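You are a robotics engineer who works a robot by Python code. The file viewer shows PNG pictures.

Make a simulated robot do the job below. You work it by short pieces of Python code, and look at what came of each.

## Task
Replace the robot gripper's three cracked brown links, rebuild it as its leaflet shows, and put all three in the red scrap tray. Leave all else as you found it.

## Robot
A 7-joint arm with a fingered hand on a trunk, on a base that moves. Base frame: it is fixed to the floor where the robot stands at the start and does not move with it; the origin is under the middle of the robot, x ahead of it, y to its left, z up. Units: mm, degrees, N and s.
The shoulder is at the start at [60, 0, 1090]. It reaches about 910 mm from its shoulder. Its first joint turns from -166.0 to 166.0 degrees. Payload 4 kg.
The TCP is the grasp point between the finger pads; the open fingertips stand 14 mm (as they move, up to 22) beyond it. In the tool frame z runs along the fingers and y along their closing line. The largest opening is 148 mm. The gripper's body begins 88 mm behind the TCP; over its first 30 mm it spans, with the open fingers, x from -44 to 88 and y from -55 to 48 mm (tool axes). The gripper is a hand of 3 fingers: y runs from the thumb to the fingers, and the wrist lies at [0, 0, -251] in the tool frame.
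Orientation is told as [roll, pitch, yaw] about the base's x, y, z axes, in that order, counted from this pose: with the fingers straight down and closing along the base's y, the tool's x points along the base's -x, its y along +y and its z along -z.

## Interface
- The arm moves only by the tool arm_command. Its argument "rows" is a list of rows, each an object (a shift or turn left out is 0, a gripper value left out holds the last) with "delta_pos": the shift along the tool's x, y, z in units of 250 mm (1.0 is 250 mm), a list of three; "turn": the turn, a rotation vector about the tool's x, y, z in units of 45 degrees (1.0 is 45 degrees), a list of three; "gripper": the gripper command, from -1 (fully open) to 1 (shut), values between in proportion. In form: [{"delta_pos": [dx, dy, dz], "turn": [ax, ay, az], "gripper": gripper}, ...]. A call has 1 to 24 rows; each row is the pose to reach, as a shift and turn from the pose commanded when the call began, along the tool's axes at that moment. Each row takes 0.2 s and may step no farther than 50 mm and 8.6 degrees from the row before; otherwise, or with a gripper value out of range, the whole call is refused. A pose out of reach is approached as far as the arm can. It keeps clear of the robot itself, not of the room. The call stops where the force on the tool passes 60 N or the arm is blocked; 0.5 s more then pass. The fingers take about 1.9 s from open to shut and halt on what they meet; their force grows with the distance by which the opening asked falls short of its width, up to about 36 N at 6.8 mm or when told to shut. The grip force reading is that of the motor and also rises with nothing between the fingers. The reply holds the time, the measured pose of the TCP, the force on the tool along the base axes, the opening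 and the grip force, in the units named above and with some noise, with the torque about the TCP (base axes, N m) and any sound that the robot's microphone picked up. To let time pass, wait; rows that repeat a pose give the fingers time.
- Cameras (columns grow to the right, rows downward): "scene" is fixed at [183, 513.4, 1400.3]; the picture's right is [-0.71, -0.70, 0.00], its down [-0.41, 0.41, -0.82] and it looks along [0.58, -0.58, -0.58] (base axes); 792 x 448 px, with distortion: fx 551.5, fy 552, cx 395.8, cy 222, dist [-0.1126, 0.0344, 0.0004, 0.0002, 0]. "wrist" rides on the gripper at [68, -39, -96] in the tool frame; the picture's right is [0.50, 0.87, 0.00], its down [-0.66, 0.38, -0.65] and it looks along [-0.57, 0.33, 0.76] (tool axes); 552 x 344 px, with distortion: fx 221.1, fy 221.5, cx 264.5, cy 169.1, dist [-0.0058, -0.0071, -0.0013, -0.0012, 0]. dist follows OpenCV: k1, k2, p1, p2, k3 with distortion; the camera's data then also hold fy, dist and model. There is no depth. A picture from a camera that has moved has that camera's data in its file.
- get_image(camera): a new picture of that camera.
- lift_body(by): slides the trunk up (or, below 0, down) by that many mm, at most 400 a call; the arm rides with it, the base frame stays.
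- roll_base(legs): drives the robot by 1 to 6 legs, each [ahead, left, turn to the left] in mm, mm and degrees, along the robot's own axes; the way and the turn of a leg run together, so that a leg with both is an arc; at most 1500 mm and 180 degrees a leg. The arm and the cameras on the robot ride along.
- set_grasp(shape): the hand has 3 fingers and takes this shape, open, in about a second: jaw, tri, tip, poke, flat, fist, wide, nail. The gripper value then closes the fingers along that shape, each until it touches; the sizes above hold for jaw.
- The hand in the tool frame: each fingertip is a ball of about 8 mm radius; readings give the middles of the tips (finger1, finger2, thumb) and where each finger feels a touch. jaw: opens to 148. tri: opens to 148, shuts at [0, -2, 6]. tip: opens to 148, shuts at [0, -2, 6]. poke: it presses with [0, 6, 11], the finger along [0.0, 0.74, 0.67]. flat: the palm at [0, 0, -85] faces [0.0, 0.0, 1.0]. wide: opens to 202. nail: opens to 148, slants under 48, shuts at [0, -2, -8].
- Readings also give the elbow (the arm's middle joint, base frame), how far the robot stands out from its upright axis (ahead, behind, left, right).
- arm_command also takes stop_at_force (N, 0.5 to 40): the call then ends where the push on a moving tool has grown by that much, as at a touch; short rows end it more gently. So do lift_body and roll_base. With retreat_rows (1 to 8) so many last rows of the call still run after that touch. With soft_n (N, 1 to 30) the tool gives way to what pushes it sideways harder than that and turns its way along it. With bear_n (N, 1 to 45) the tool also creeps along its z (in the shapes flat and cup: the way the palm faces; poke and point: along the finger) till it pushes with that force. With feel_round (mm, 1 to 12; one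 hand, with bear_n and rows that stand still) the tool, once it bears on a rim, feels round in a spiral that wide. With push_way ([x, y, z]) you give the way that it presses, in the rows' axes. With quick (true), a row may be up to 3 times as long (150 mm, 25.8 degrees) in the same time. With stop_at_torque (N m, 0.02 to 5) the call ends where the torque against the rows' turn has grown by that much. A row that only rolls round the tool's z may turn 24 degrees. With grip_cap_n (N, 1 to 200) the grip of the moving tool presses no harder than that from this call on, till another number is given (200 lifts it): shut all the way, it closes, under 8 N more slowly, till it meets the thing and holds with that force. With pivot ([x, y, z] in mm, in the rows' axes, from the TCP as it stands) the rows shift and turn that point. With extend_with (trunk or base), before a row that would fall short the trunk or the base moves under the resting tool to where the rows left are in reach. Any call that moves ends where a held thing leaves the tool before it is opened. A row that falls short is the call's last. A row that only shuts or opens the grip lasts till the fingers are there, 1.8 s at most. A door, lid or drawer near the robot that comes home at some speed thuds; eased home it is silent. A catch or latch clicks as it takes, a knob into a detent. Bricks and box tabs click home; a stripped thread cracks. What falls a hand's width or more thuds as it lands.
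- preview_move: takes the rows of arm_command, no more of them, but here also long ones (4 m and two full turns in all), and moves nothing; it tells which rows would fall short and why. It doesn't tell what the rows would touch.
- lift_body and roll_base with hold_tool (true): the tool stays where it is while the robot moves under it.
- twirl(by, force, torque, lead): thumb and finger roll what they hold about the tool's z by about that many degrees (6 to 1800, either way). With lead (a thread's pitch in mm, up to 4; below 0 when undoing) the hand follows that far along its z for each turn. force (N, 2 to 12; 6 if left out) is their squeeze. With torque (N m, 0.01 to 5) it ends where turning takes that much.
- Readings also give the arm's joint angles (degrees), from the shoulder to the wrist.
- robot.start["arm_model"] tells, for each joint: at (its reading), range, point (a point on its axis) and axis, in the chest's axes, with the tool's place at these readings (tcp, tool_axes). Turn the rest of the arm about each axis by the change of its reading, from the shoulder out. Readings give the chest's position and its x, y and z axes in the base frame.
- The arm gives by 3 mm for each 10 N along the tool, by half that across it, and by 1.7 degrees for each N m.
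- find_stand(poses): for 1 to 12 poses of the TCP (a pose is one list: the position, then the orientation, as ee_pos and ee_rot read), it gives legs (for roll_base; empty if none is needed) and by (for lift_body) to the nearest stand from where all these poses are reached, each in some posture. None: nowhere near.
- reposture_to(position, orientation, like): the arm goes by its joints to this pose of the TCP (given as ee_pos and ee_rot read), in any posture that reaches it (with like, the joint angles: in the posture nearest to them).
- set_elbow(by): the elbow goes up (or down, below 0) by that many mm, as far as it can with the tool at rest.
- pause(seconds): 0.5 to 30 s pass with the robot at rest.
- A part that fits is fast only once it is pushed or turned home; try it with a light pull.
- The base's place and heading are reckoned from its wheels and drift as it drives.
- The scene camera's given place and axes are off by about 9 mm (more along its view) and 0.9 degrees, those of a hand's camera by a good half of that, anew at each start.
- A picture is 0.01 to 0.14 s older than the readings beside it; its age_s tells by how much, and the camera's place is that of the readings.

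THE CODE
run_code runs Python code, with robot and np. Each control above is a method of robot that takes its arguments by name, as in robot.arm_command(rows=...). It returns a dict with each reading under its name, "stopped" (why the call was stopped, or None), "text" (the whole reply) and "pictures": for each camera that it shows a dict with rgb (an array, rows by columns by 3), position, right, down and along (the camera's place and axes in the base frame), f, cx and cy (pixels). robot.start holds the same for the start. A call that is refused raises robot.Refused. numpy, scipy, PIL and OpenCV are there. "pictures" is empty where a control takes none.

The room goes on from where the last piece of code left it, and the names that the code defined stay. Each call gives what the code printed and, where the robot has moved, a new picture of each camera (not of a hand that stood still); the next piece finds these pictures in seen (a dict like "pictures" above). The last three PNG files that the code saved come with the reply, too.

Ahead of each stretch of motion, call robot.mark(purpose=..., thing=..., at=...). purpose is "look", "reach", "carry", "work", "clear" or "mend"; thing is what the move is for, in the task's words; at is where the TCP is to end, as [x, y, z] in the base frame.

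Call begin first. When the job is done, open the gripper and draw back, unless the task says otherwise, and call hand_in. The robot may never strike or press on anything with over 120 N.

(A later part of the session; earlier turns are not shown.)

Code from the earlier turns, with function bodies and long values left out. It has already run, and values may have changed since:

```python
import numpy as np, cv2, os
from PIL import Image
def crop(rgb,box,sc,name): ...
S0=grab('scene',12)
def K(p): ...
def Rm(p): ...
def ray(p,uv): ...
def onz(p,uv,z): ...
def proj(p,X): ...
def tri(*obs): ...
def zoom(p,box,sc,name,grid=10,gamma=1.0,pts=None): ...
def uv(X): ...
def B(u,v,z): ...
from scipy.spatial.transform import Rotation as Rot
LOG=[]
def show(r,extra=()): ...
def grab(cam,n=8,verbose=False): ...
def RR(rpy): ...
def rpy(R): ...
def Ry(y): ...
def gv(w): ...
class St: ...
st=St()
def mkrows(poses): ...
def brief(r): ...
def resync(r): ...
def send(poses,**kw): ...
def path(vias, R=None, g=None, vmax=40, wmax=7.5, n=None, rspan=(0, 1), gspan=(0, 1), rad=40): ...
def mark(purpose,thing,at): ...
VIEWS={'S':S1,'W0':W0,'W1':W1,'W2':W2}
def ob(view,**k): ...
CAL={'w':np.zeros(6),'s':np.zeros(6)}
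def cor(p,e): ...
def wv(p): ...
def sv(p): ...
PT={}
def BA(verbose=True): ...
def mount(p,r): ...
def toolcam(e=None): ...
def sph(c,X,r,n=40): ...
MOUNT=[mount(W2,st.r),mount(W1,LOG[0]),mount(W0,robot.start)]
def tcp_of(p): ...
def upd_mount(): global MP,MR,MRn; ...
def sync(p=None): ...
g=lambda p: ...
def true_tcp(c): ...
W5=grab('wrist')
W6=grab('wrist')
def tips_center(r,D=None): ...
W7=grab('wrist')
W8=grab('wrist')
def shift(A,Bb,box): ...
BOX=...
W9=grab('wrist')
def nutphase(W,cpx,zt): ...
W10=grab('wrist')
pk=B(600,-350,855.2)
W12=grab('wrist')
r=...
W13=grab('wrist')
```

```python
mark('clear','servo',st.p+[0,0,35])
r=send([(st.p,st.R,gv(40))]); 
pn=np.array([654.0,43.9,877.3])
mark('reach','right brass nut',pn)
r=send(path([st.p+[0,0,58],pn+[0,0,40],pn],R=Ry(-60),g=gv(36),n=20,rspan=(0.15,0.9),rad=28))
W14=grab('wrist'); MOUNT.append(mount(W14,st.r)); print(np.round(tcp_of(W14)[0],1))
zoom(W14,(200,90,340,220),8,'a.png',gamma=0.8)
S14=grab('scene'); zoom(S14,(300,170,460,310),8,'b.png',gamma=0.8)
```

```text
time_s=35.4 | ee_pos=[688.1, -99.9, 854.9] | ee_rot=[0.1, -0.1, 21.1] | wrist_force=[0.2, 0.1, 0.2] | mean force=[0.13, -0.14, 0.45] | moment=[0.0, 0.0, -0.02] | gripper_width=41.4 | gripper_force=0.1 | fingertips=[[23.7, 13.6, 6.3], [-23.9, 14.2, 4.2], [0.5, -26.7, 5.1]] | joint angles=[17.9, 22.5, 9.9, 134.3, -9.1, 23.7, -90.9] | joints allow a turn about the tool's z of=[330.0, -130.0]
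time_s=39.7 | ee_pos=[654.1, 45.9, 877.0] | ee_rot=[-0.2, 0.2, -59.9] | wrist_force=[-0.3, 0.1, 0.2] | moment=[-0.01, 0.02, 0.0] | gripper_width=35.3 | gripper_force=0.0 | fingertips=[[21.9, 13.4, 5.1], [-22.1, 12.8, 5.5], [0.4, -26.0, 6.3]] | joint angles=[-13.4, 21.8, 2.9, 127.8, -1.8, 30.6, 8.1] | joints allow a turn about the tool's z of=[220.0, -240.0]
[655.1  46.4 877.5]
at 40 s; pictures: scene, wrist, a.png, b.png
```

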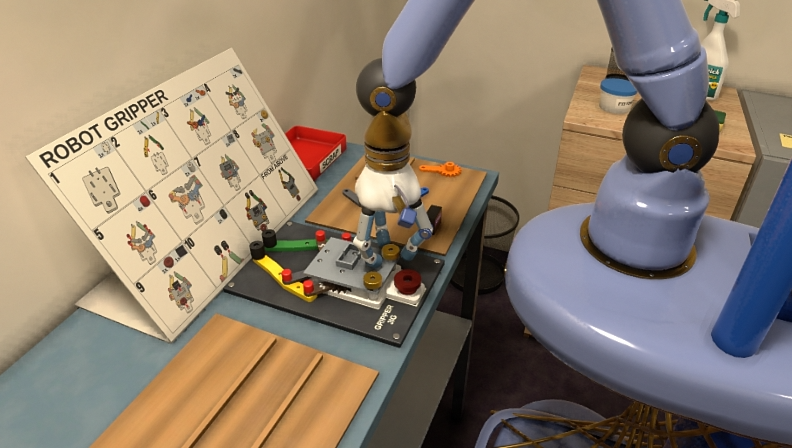

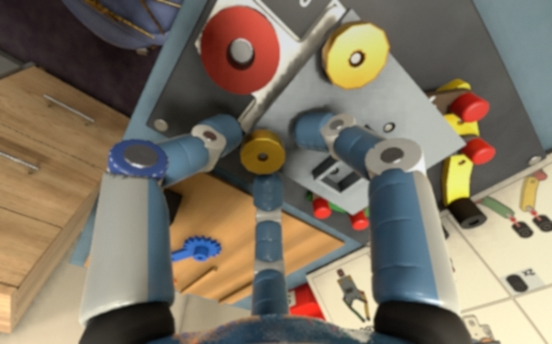

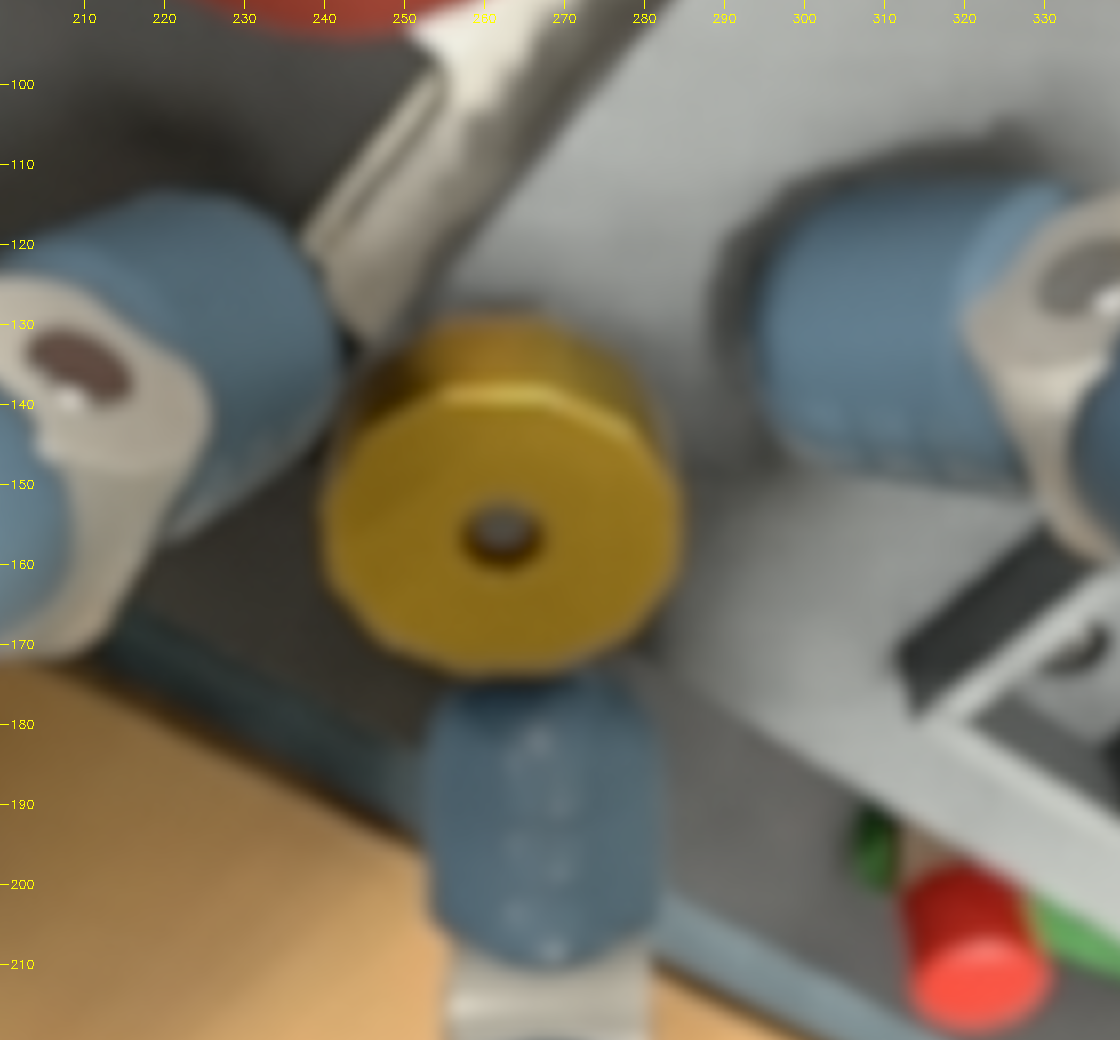

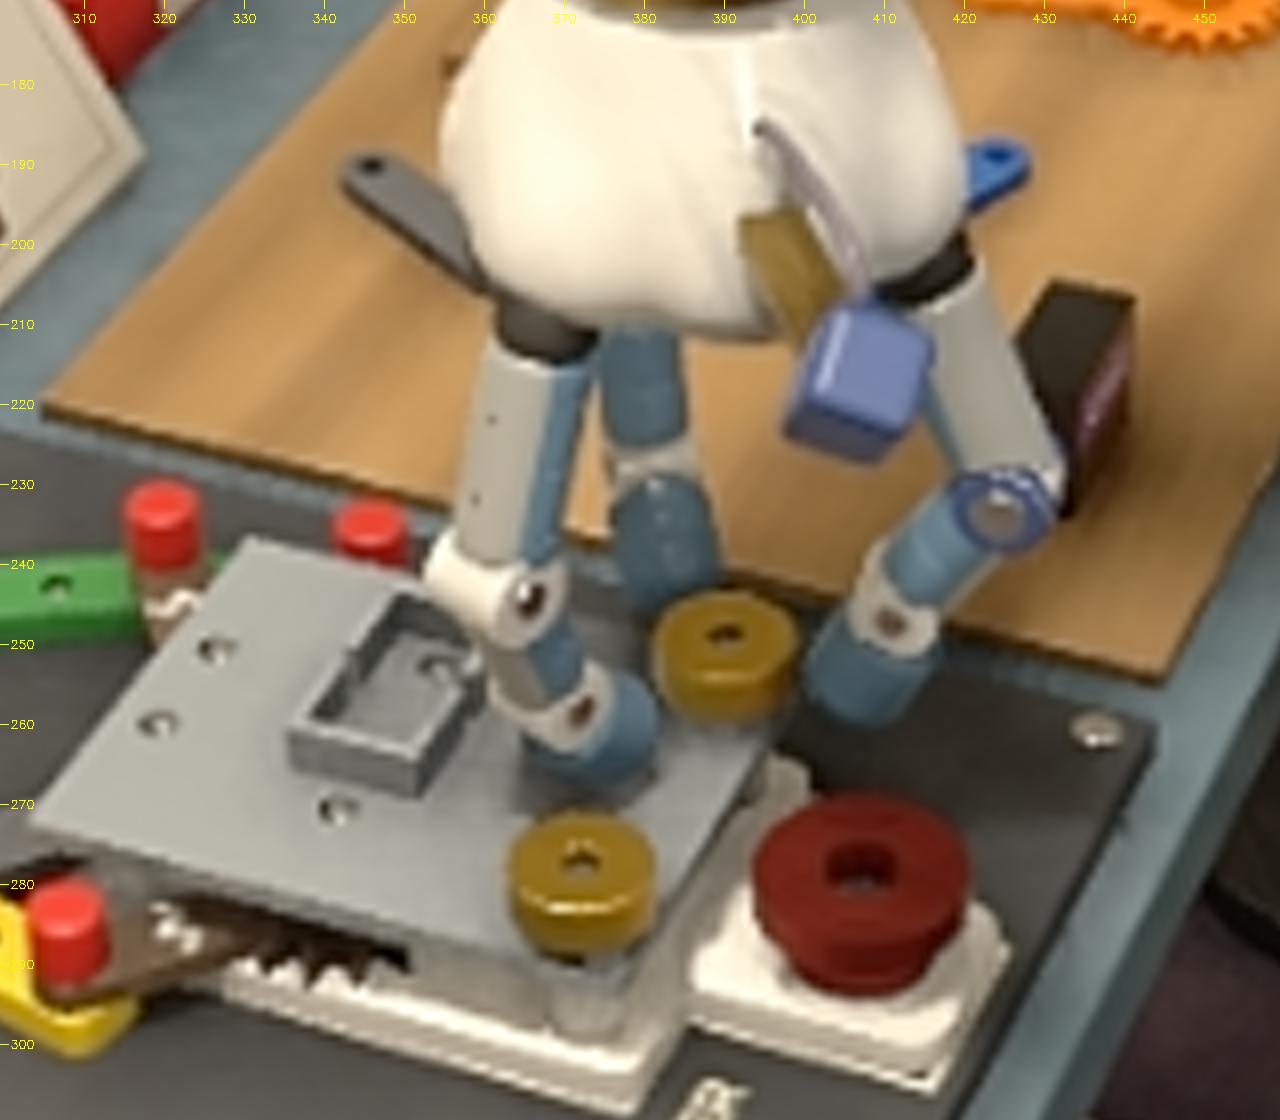

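```python
t=toolcam(); d=st.R@(onz(t,(262.4,156.4),4.7)-onz(t,(264.5,154.5),4.2)); d[2]=0; print(d)
mark('work','right brass nut',st.p+d)
r=send([(st.p+d,st.R,gv(31))])
r=robot.twirl(by=-360,force=8,lead=-1.0); brief(r)
W15=grab('wrist'); MOUNT.append(mount(W15,st.r)); p,R=tcp_of(W15); print(p,rpy(R).round(2).tolist())
zoom(W15,(200,90,340,220),8,'a.png',gamma=0.8)
S15=grab('scene'); zoom(S15,(340,210,440,310),10,'b.png',gamma=0.8)
```

```text
[ 0.9 -2.   0. ]
time_s=40.4 | ee_pos=[654.2, 42.8, 877.8] | ee_rot=[-0.1, 0.3, -59.9] | wrist_force=[0.5, 0.4, -0.3] | moment=[-0.01, -0.02, 0.02] | gripper_width=32.7 | gripper_force=0.1 | fingertips=[[16.7, 10.3, 4.0], [-17.7, 9.7, 3.6], [0.0, -22.1, 4.3]] | touch=[[10.6, 5.8, 4.0], [-11.5, 5.6, 3.8], None] | joint angles=[-13.2, 21.6, 2.9, 128.2, -1.8, 30.4, 7.9] | joints allow a turn about the tool's z of=[220.0, -240.0]
time_s=65.4 | ee_pos=[655.2, 42.7, 880.1] | ee_rot=[0.2, 0.5, 120.2] | wrist_force=[-0.6, 0.8, 0.5] | mean force=[-0.23, -0.16, -0.25] | moment=[-0.03, 0.01, -0.01] | gripper_width=39.2 | gripper_force=0.0 | fingertips=[[23.7, 14.4, 5.4], [-23.9, 13.8, 5.6], [0.0, -28.5, 5.8]] | joint angles=[25.5, 29.7, 48.3, 128.0, -38.0, 37.8, -139.1] | fingers rolled=-360.0 | strokes=3
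[655.5  42.8 878.7] [0.09, 0.57, 120.16]
at 65 s; pictures: scene, wrist, a.png, b.png
```

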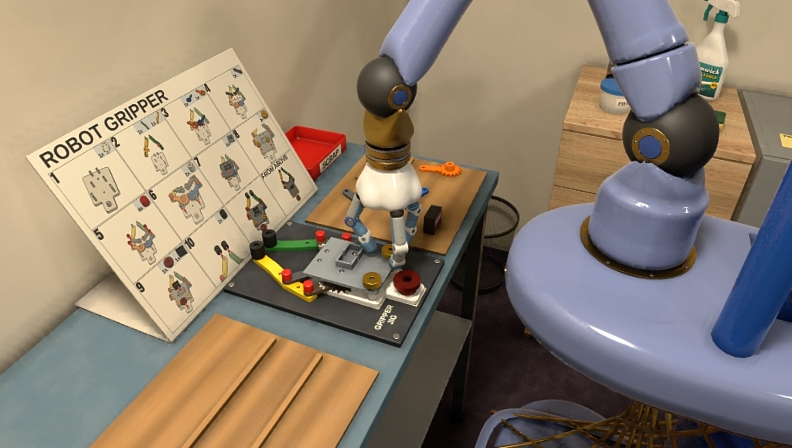

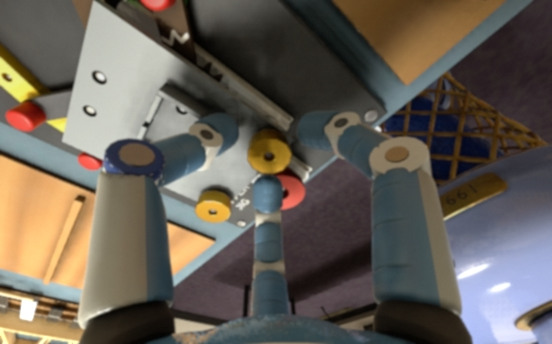

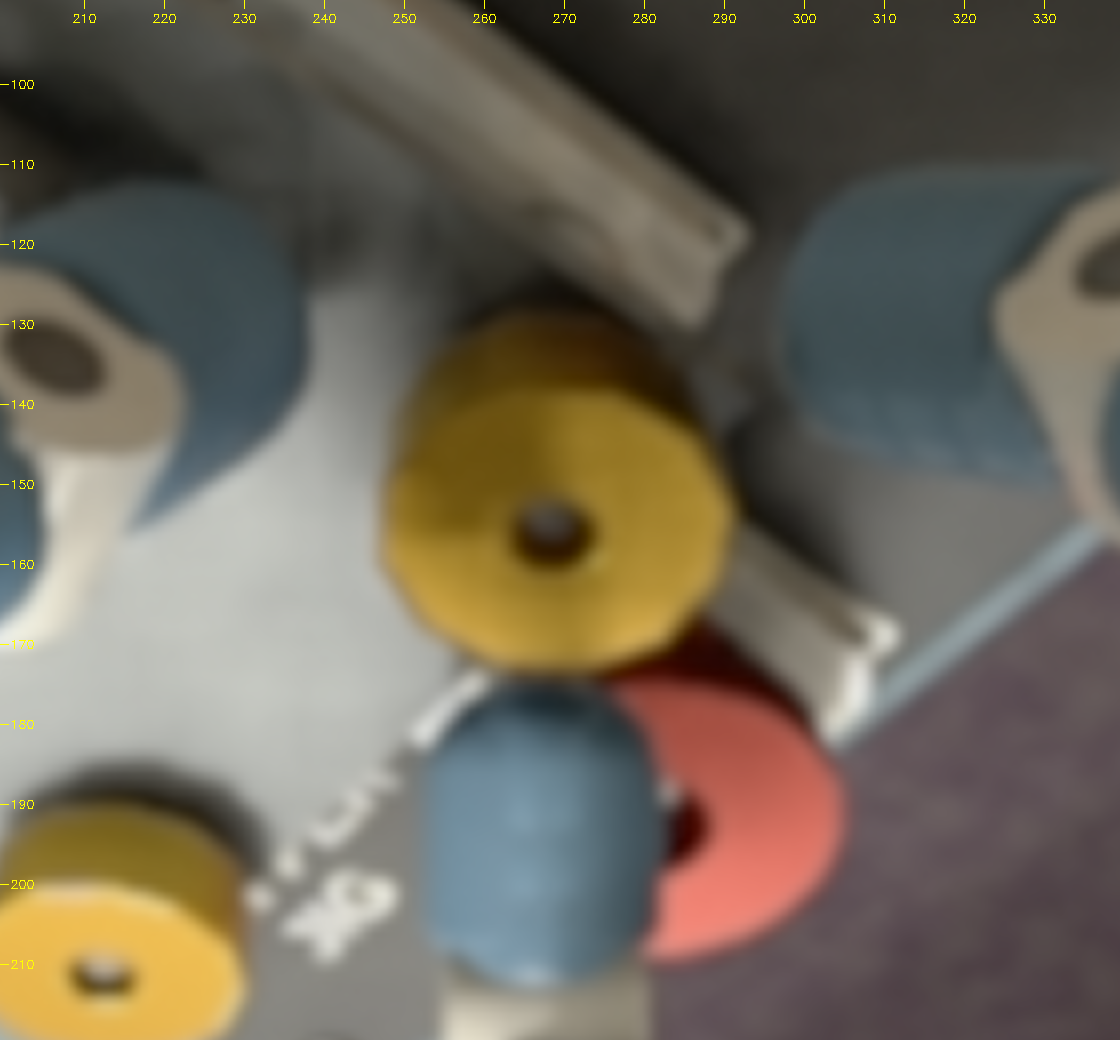

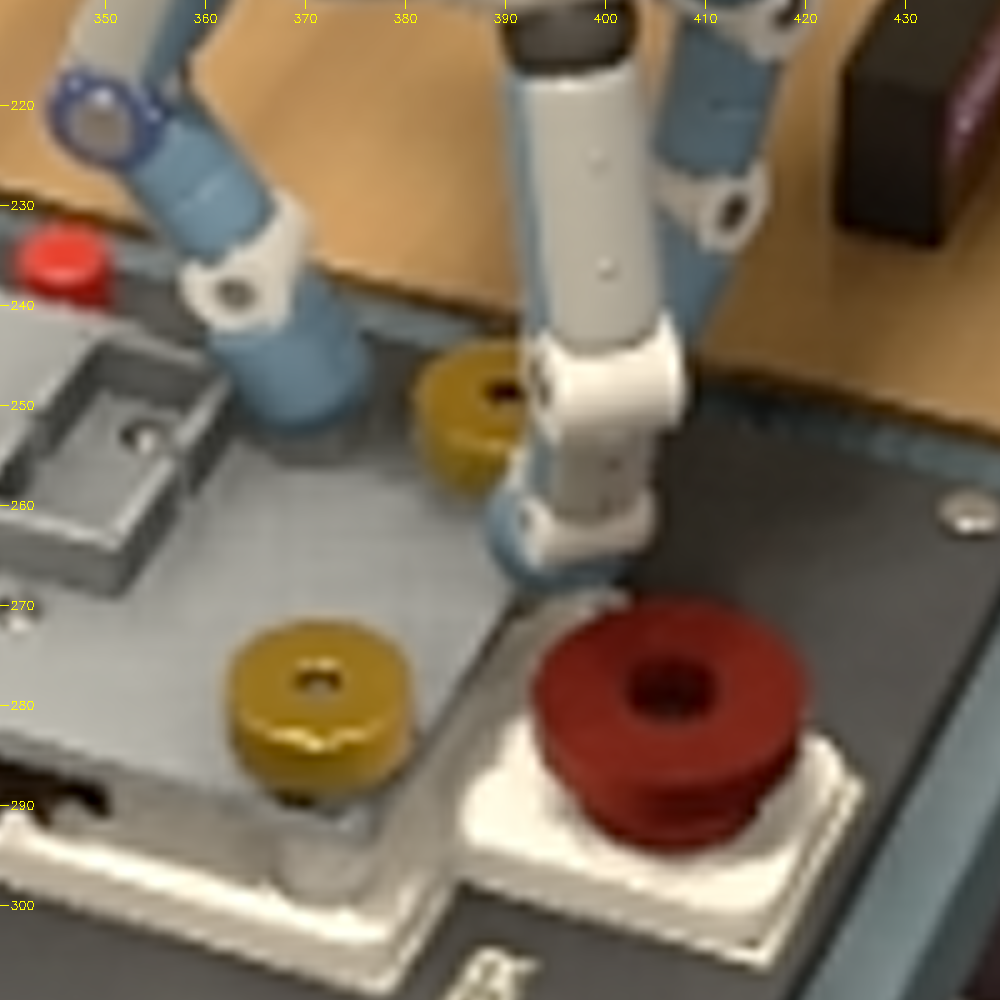

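```python
print('nutR',shift(S14,S15,(380,242,391,254)),'nutL',shift(S14,S15,(362,270,382,290)),'hL',shift(S14,S15,(312,245,333,265)))
n=PT['nutR']; print(proj(sv(S0),n+[0,0,1])-proj(sv(S0),n))
def strip(views,box,sc,name,gamma=0.8):
    ims=[]
    for v,b in zip(views,box if isinstance(box,list) else [box]*len(views)):
        zoom(v,b,sc,'/tmp/t.png',gamma=gamma); ims.append(np.array(Image.open('/tmp/t.png')))
    Image.fromarray(np.hstack(ims)).save(name)
strip([S0,S14,S15],(376,238,404,266),18,'a.png')
strip([W5,W9,W14,W15],[(252,143,276,167),(252,143,276,167),(250,144,274,168),(256,144,280,168)],16,'b.png',0.6)
zoom(W15,(60,40,400,240),4.5,'c.png')
```

```text
nutR [-0.2, -0.07, 0.81] nutL [-0.89, 0.72, 0.57] hL [-0.06, -0.24, 0.99]
[[-0.  -0.5]]
at 65 s; pictures: t.png, b.png, c.png
```

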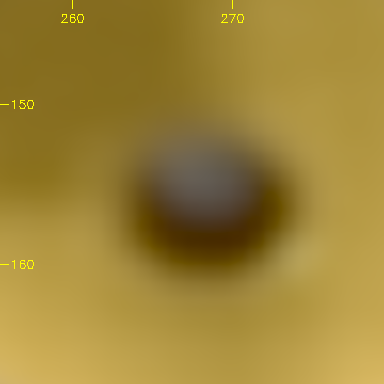

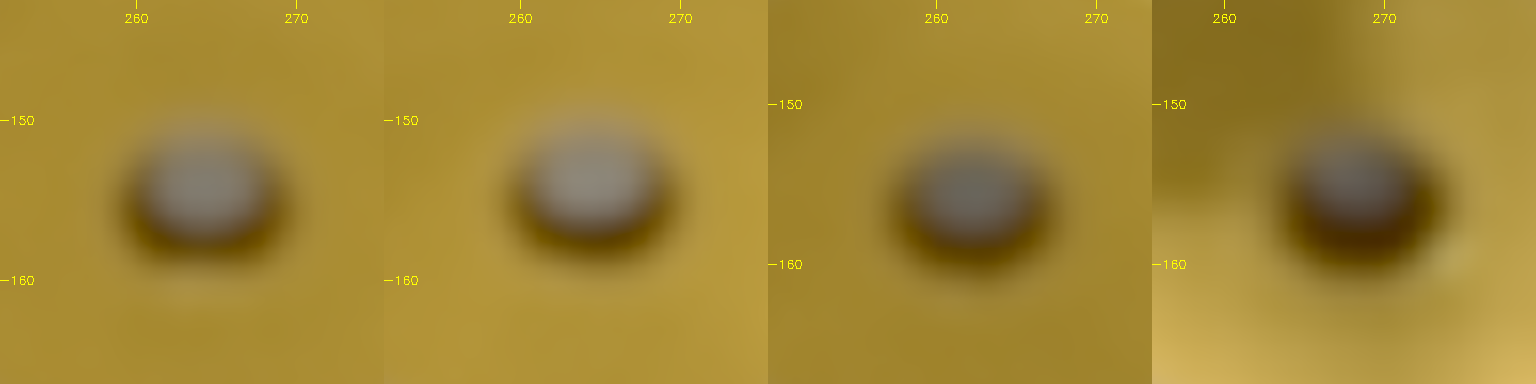

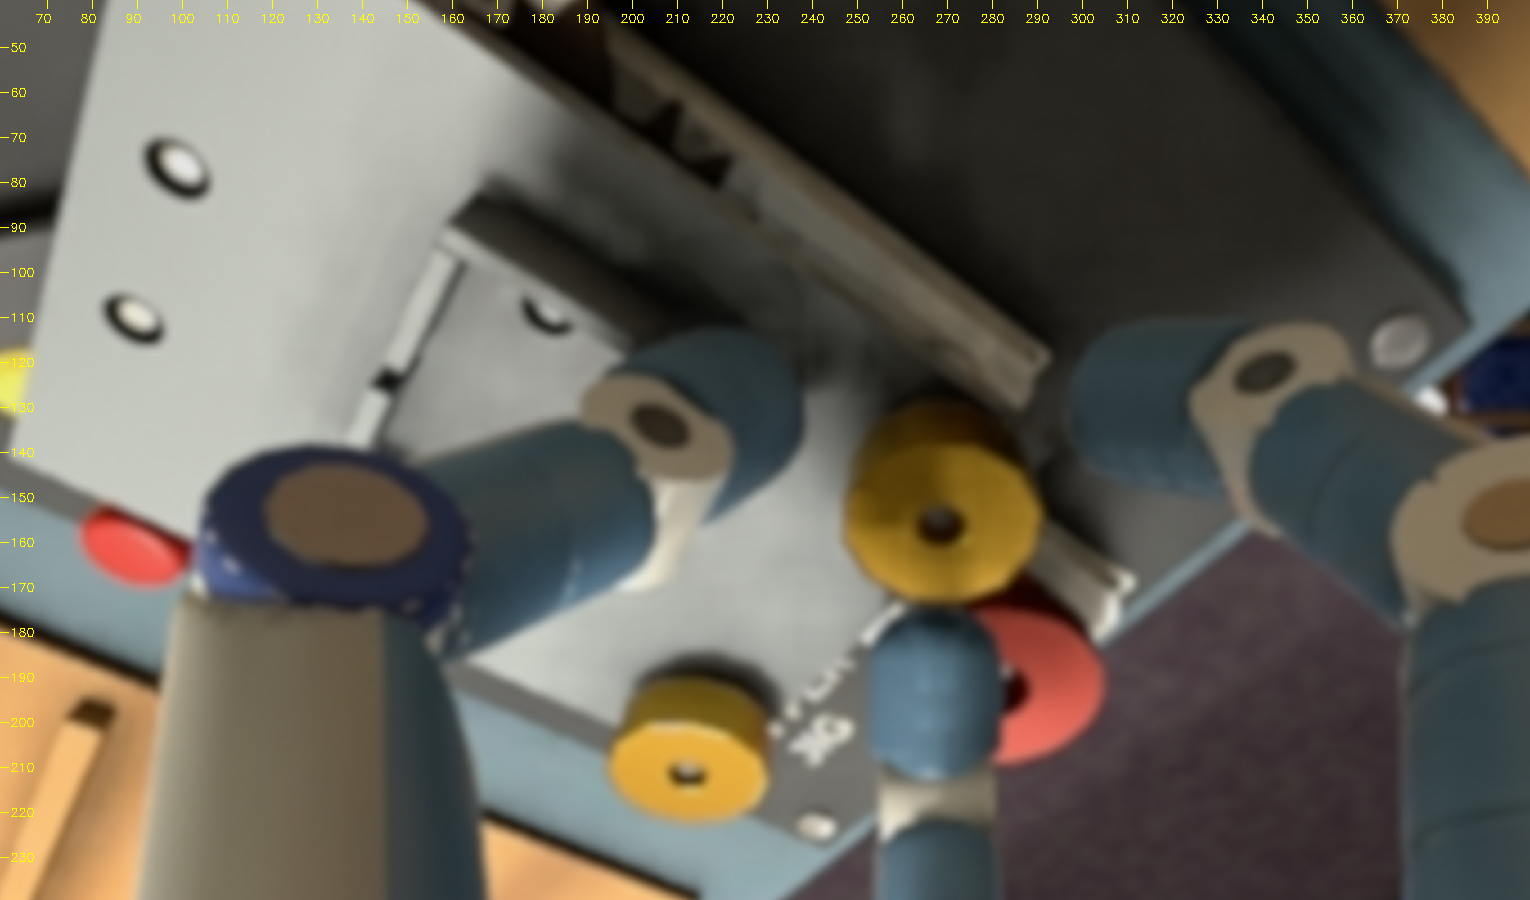

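```python
import time
t0=time.time()
r=robot.twirl(by=-1080,force=8,lead=-0.8); brief(r)
W16=grab('wrist'); MOUNT.append(mount(W16,st.r)); p,R=tcp_of(W16); print(p,rpy(R).round(2).tolist(),time.time()-t0)
zoom(W16,(200,90,340,220),8,'a.png',gamma=0.8)
S16=grab('scene'); zoom(S16,(340,210,440,310),10,'b.png',gamma=0.8)
```

```text
time_s=137.0 | ee_pos=[655.1, 42.5, 882.5] | ee_rot=[-0.1, 0.0, 161.1] | wrist_force=[0.1, -1.0, 0.0] | mean force=[0.15, -0.01, -0.1] | moment=[0.01, -0.05, -0.02] | gripper_width=29.3 | gripper_force=0.1 | fingertips=[[19.5, 12.0, 6.3], [-19.2, 10.9, 6.7], [0.3, -22.4, 6.5]] | joint angles=[36.6, 37.1, 62.5, 128.1, -49.5, 44.5, -170.5] | fingers rolled=-940.0 | strokes=6
[655.8  43.4 882.2] [-0.13, 0.01, 161.11] 184.1435194015503
at 137 s; pictures: scene, wrist, a.png, b.png
```

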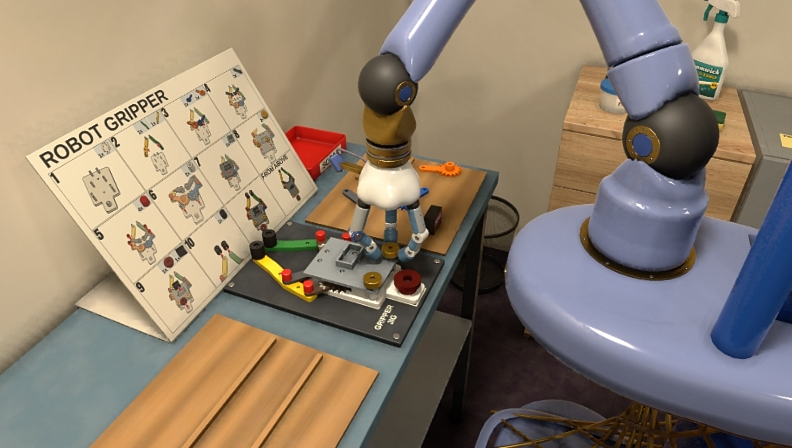

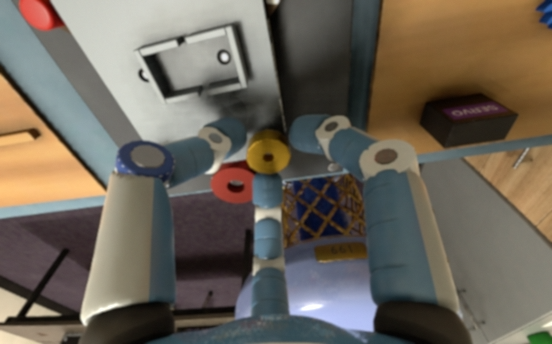

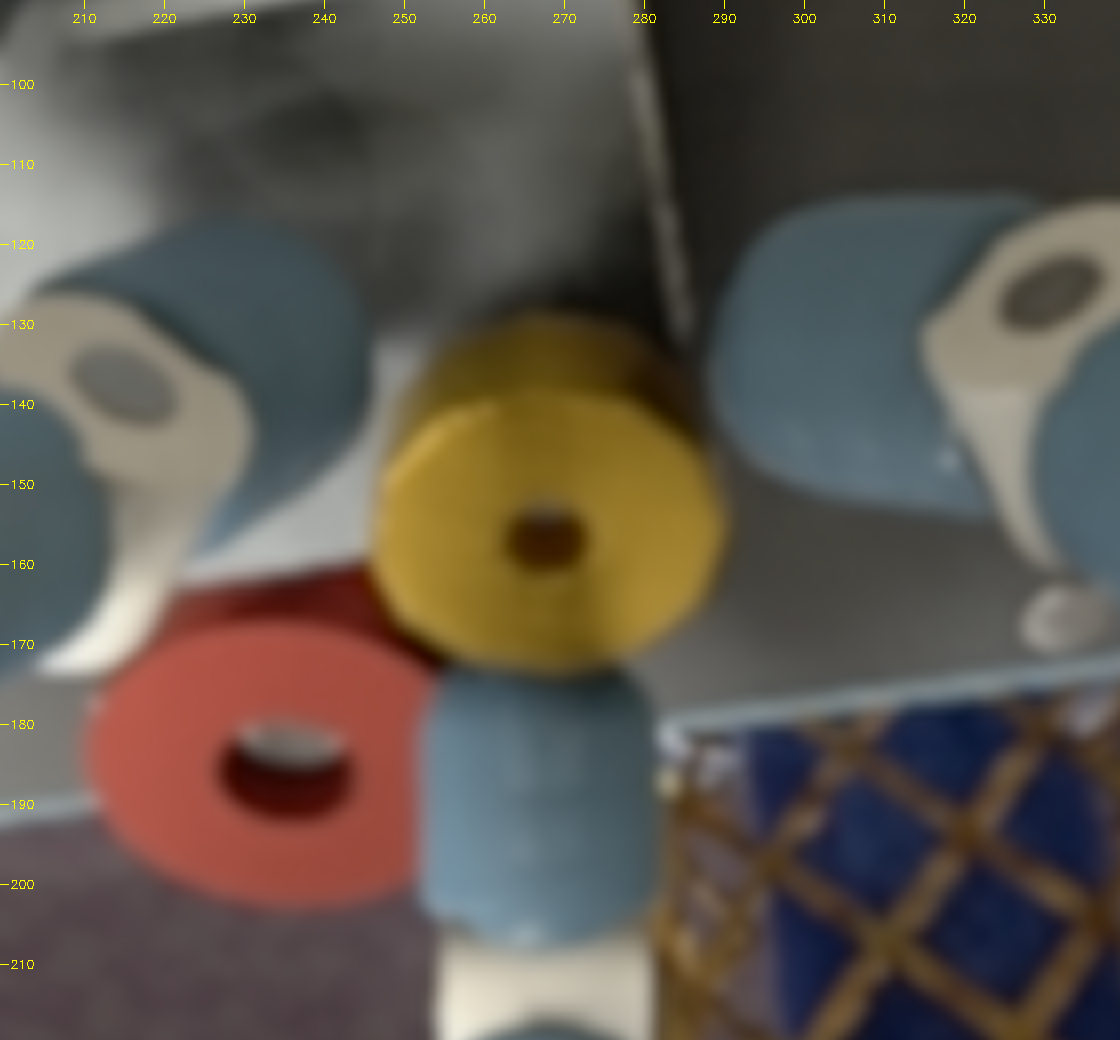

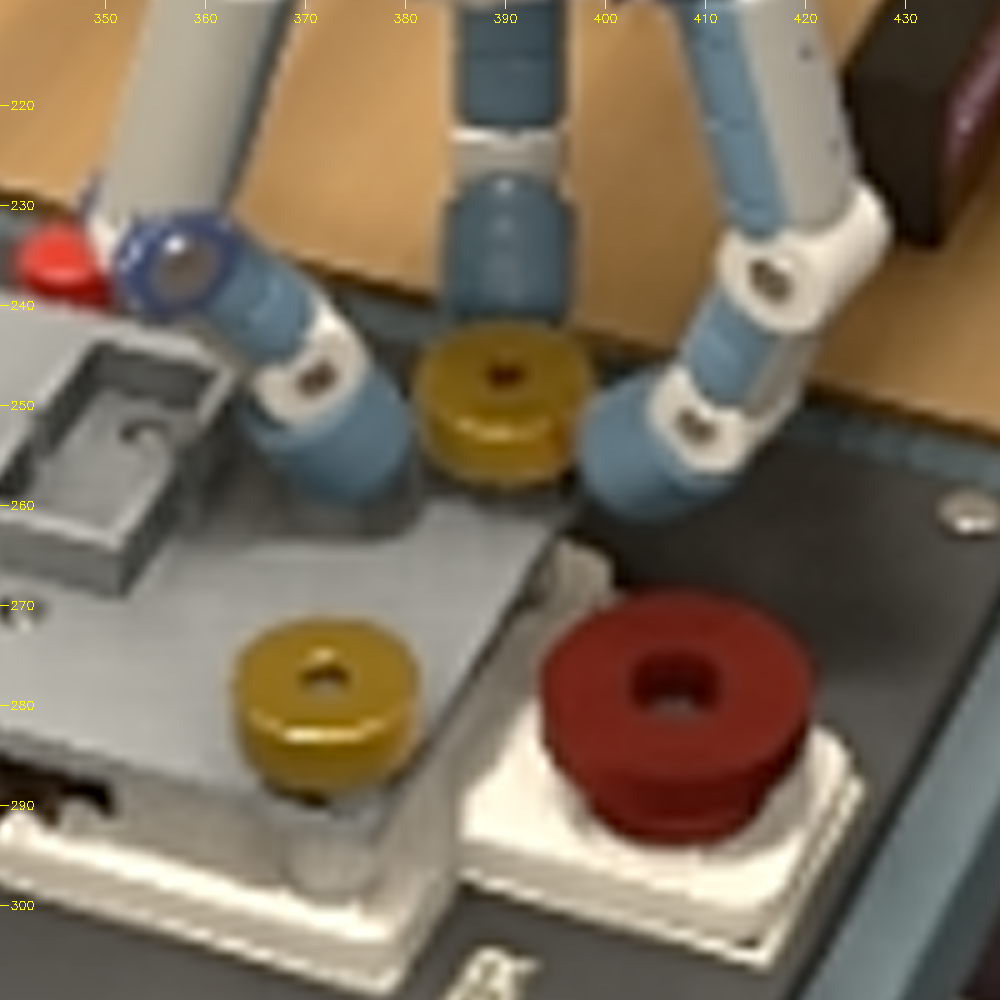

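```python
print(r['text']); print(r.keys())
for k,b in BOX.items():
    if k!='servo': print(k,shift(S0,S16,b),shift(S0,S14,b))
print('nutR',shift(S0,S16,(382,241,398,253)))
zoom(S16,(240,215,440,325),8,'a.png',gamma=0.7)
```

```text
time_s: 137.0
ee_pos: [655.1, 42.5, 882.5]
ee_rot: [-0.1, 0.0, 161.1]
wrist_force: [0.1, -1.0, 0.0]
mean force: [0.15, -0.01, -0.1]
moment: [0.01, -0.05, -0.02]
gripper_width: 29.3
gripper_force: 0.1
shape: tip
fingertips: [[19.5, 12.0, 6.3], [-19.2, 10.9, 6.7], [0.3, -22.4, 6.5]]
joint angles: [36.6, 37.1, 62.5, 128.1, -49.5, 44.5, -170.5]
elbow: [589.4, -194.9, 1345.3]
trunk travel left (down, up): [-523.0, 67.0]
robot x, y, heading: [314.6, -184.7, 20.6]
stands out: [507.0, 351.0, 329.0, 318.0]
chest position: [314.8, -186.4, 1088.0]
chest axes: [[0.9361, 0.3517, -0.0001], [-0.3517, 0.9361, -0.0001], [0.0, 0.0001, 1.0]]
fingers rolled: -940.0
strokes: 6
dict_keys(['stopped', 'text', 'time_s', 'ee_pos', 'ee_rot', 'wrist_force', 'mean force', 'moment', 'gripper_width', 'gripper_force', 'shape', 'fingertips', 'joint angles', 'elbow', 'trunk travel left (down, up)', 'robot x, y, heading', 'stands out', 'chest position', 'chest axes', 'fingers rolled', 'strokes', 'pictures'])
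knob [0.41, -0.73, 0.93] [0.65, -0.71, 0.92]
plate [-0.08, 0.43, 0.98] [-0.04, 0.53, 0.98]
hGL [0.13, 0.5, 0.96] [0.37, 0.53, 0.95]
green [0.31, -0.11, 1.0] [-0.02, -0.09, 1.0]
capR2 [0.23, -0.01, 1.0] [0.02, -0.07, 1.0]
capL1 [0.19, -0.13, 0.99] [0.09, -0.13, 0.99]
padR [0.17, -0.05, 1.0] [-0.02, -0.05, 1.0]
basecorner [0.07, -0.29, 0.96] [0.05, -0.26, 0.95]
nutR [0.14, -1.5, 0.58]
at 137 s; pictures: a.png
```

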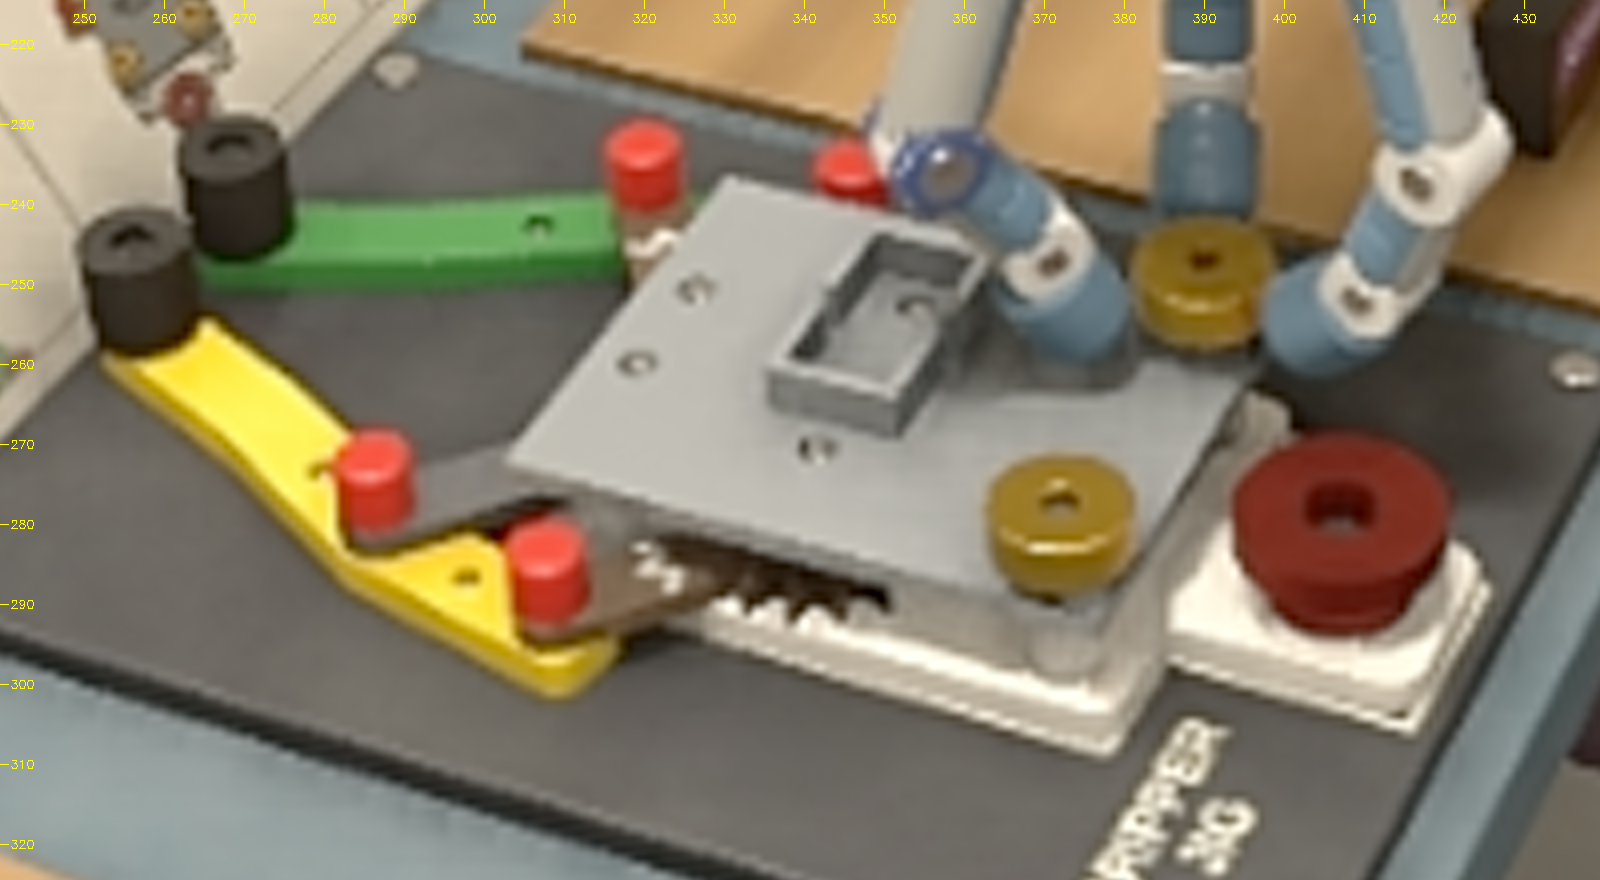

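```python
def quiet(r):
    LOG.append({k:v for k,v in r.items() if k!='pictures'}); st.r=r
    print('  t=%.0f'%r['time_s'],'pos',r['ee_pos'],'rot',r['ee_rot'],'F',r.get('mean force',r['wrist_force']),'Mz',r['moment'][2],'w',r['gripper_width'],'gf',r['gripper_force'],'J7',r['joint angles'][6],'tips',np.round(tips_center(r)[0],1),r.get('heard') or '',(r['stopped'] or '')[:110])
def rollrows(ang,dz=0,g=None,pre=0,post=0,step=23.9):
    # ang: degrees about tool z (positive = clockwise from above); dz: mm along tool z
    n=int(np.ceil(abs(ang)/step+1)); w=np.r_[0.5,np.ones(n-2),0.5] if n>2 else np.ones(n); c=np.cumsum(w)/w.sum()
    c=np.r_[np.zeros(pre),c,np.ones(post)]
    rows=[{'delta_pos':[0,0,float(dz*f/250)],'turn':[0,0,float(ang*f/45)]} for f in c]
    if g is not None:
        for x in rows: x['gripper']=float(g)
    return rows
def roll(ang,dz=0,g=None,pre=0,post=0,step=23.9,**kw):
    r=robot.arm_command(rows=rollrows(ang,dz,g,pre,post,step),**kw); quiet(r)
    st.p=st.p+st.R@np.array([0,0,dz]); st.R=st.R@Rot.from_rotvec([0,0,np.radians(ang)]).as_matrix(); st.yaw-=ang
    if g is not None: st.g=g
    if r['stopped']:
        y=r['ee_rot'][2]; st.yaw+=(y-st.yaw+180)%360-180; st.R=Ry(y); resync(r)
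    return r
def sendq(poses,**kw):
    r=robot.arm_command(rows=mkrows(poses),**kw); quiet(r)
    st.p=np.array(poses[-1][0],float); st.R=poses[-1][1]
    for _,_,g in poses:
        if g is not None: st.g=g
    if r['stopped'] or any(k in kw for k in('bear_n','soft_n')): resync(r)
    return r
st.yaw=161.1; st.R=Ry(161.1); st.p=np.array([655.2,42.9,882.3]); st.g=gv(30)
print(robot.preview_move(rows=rollrows(389))['text'])
r=roll(389,g=gv(36))
```

```text
every row is in reach
fingertips at the last pose, as now bent (base frame): [[660.0, 19.0, 875.0], [634.0, 50.0, 875.0], [672.0, 58.0, 875.0]]
  t=141 pos [654.8, 42.6, 882.6] rot [-0.2, -0.1, 131.9] F [0.1, 0.9, 0.3] Mz -0.02 w 34.8 gf 0.0 J7 155.0 tips [ 0.4 -0.7]
at 141 s; pictures: scene, wrist
```

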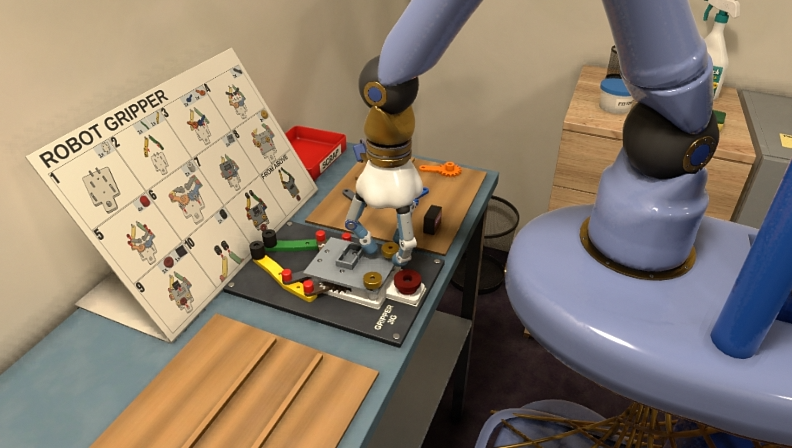

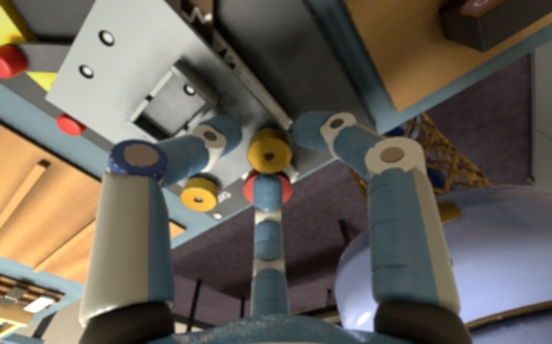

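```python
r=sendq([(st.p+[0,0,-1.5],st.R,gv(28)),(st.p+[0,0,-1.5],st.R,1.0)],grip_cap_n=10)
r=roll(-336,dz=-0.95,post=2)
pz=st.p.copy()
r=sendq([(pz+[0,0,k],st.R,None) for k in (1.2,2.4,3.6,4.8)],stop_at_force=2.0)
W17=grab('wrist',4); MOUNT.append(mount(W17,st.r)); p,R=tcp_of(W17); print(p,rpy(R).round(2).tolist(),pz,st.p)
zoom(W17,(200,90,340,220),8,'a.png',gamma=0.8)
S17=grab('scene',4); zoom(S17,(340,210,440,310),10,'b.png',gamma=0.8)
```

```text
t=143 pos [655.5, 43.4, 880.3] rot [-0.2, 0.1, 132.1] F [1.1, -0.5, -0.1] Mz 0.0 w 23.5 gf 9.5 J7 154.7 tips [0.2 0.8]  
  t=147 pos [655.8, 42.7, 882.4] rot [0.1, -0.3, 108.3] F [0.37, 2.37, 0.08] Mz 0.03 w 23.5 gf 10.1 J7 -125.8 tips [0.3 0.7]  
  t=148 pos [655.9, 43.7, 884.6] rot [0.1, -0.1, 108.4] F [0.1, -0.5, -0.1] Mz -0.01 w 23.0 gf 10.1 J7 -126.1 tips [0.1 0.9]  
[655.9  42.5 884. ] [0.02, -0.03, 108.3] [655.2  42.9 881.8] [655.2  42.9 886.5]
at 148 s; pictures: scene, wrist, a.png, b.png
```

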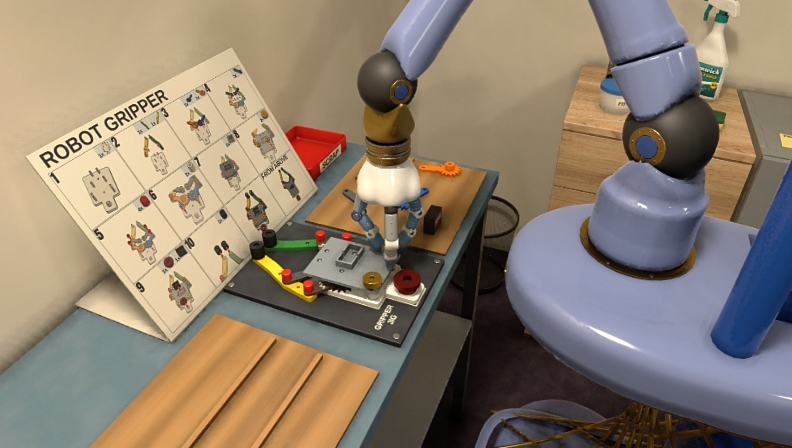

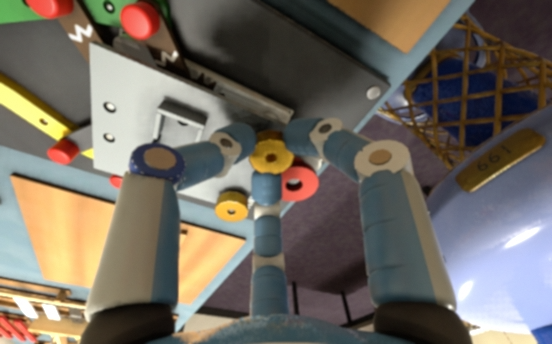

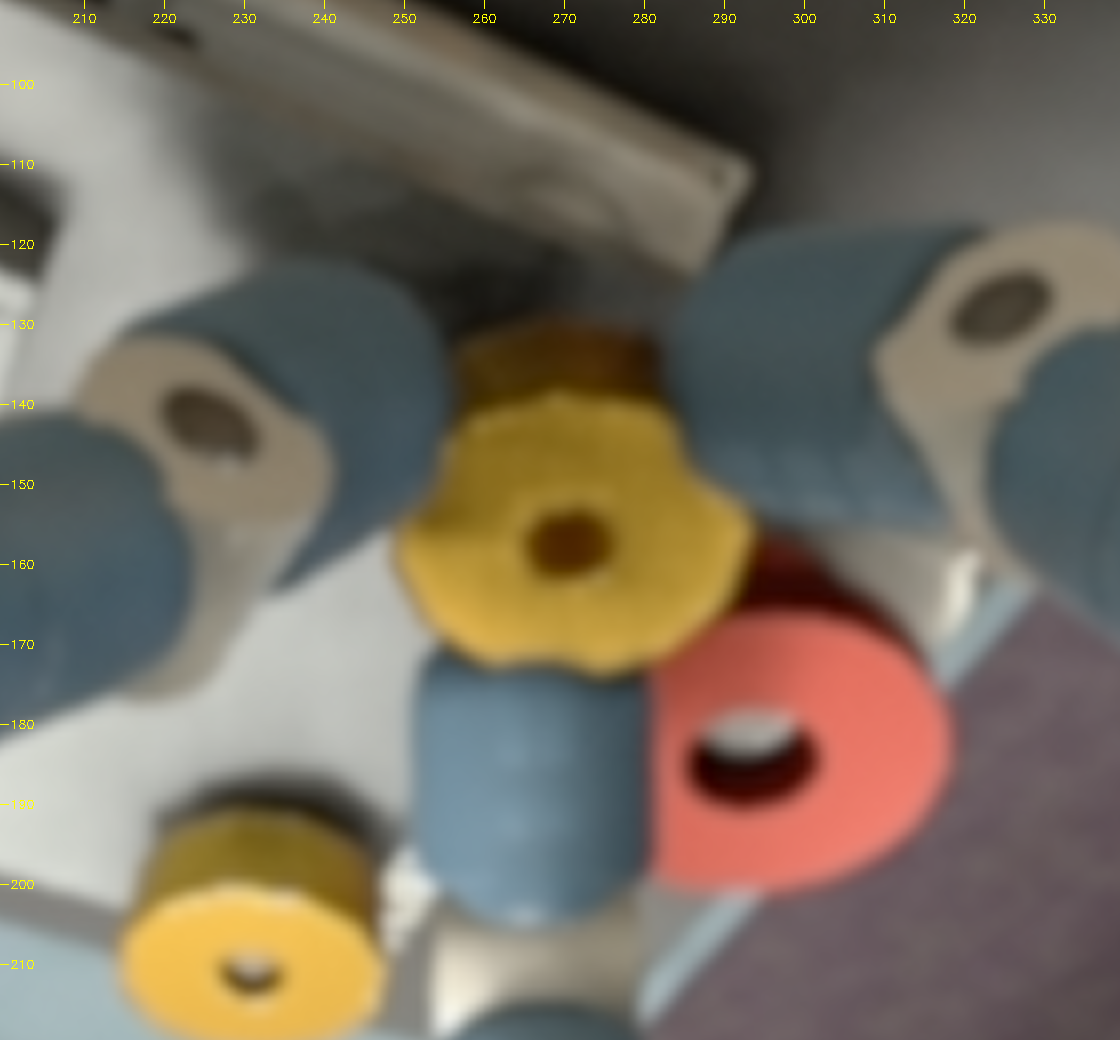

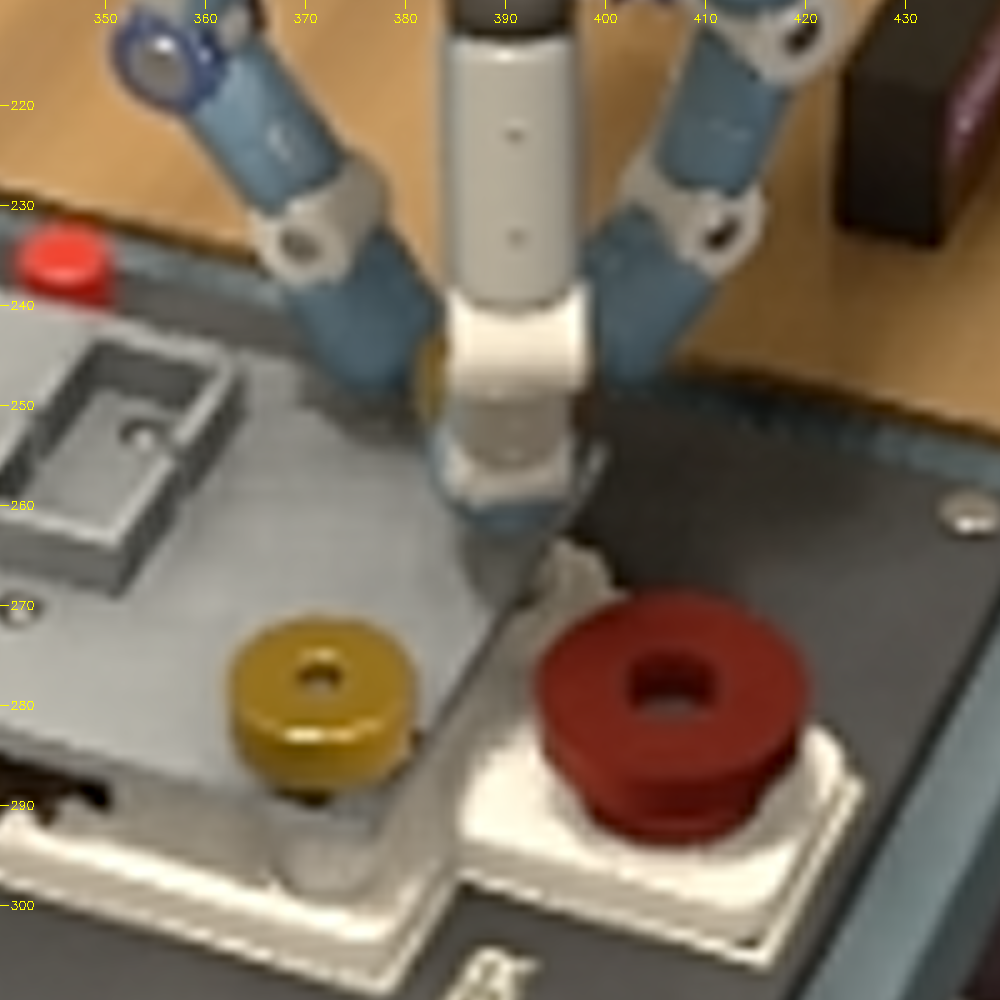

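```python
NUT_R_AXIS=st.p.copy()
mark('carry','right brass nut',B(595,10,838))
r=sendq(path([st.p+[0,0,22]],n=5),stop_at_force=2.0)
W18=grab('wrist',4); MOUNT.append(mount(W18,st.r)); p,R=tcp_of(W18); print(p,rpy(R).round(2).tolist(),st.p)
zoom(W18,(200,80,340,210),8,'a.png',gamma=0.8)
S18=grab('scene',4); zoom(S18,(340,200,440,300),10,'b.png',gamma=0.8)
```

```text
t=149 pos [655.8, 41.8, 908.8] rot [0.1, -0.1, 108.4] F [-0.1, 1.0, -0.8] Mz -0.01 w 23.6 gf 10.6 J7 -129.3 tips [0.3 0.4]  
[656.2  41.2 906.3] [-0.0, -0.19, 108.27] [655.2  42.9 908.5]
at 149 s; pictures: scene, wrist, a.png, b.png
```

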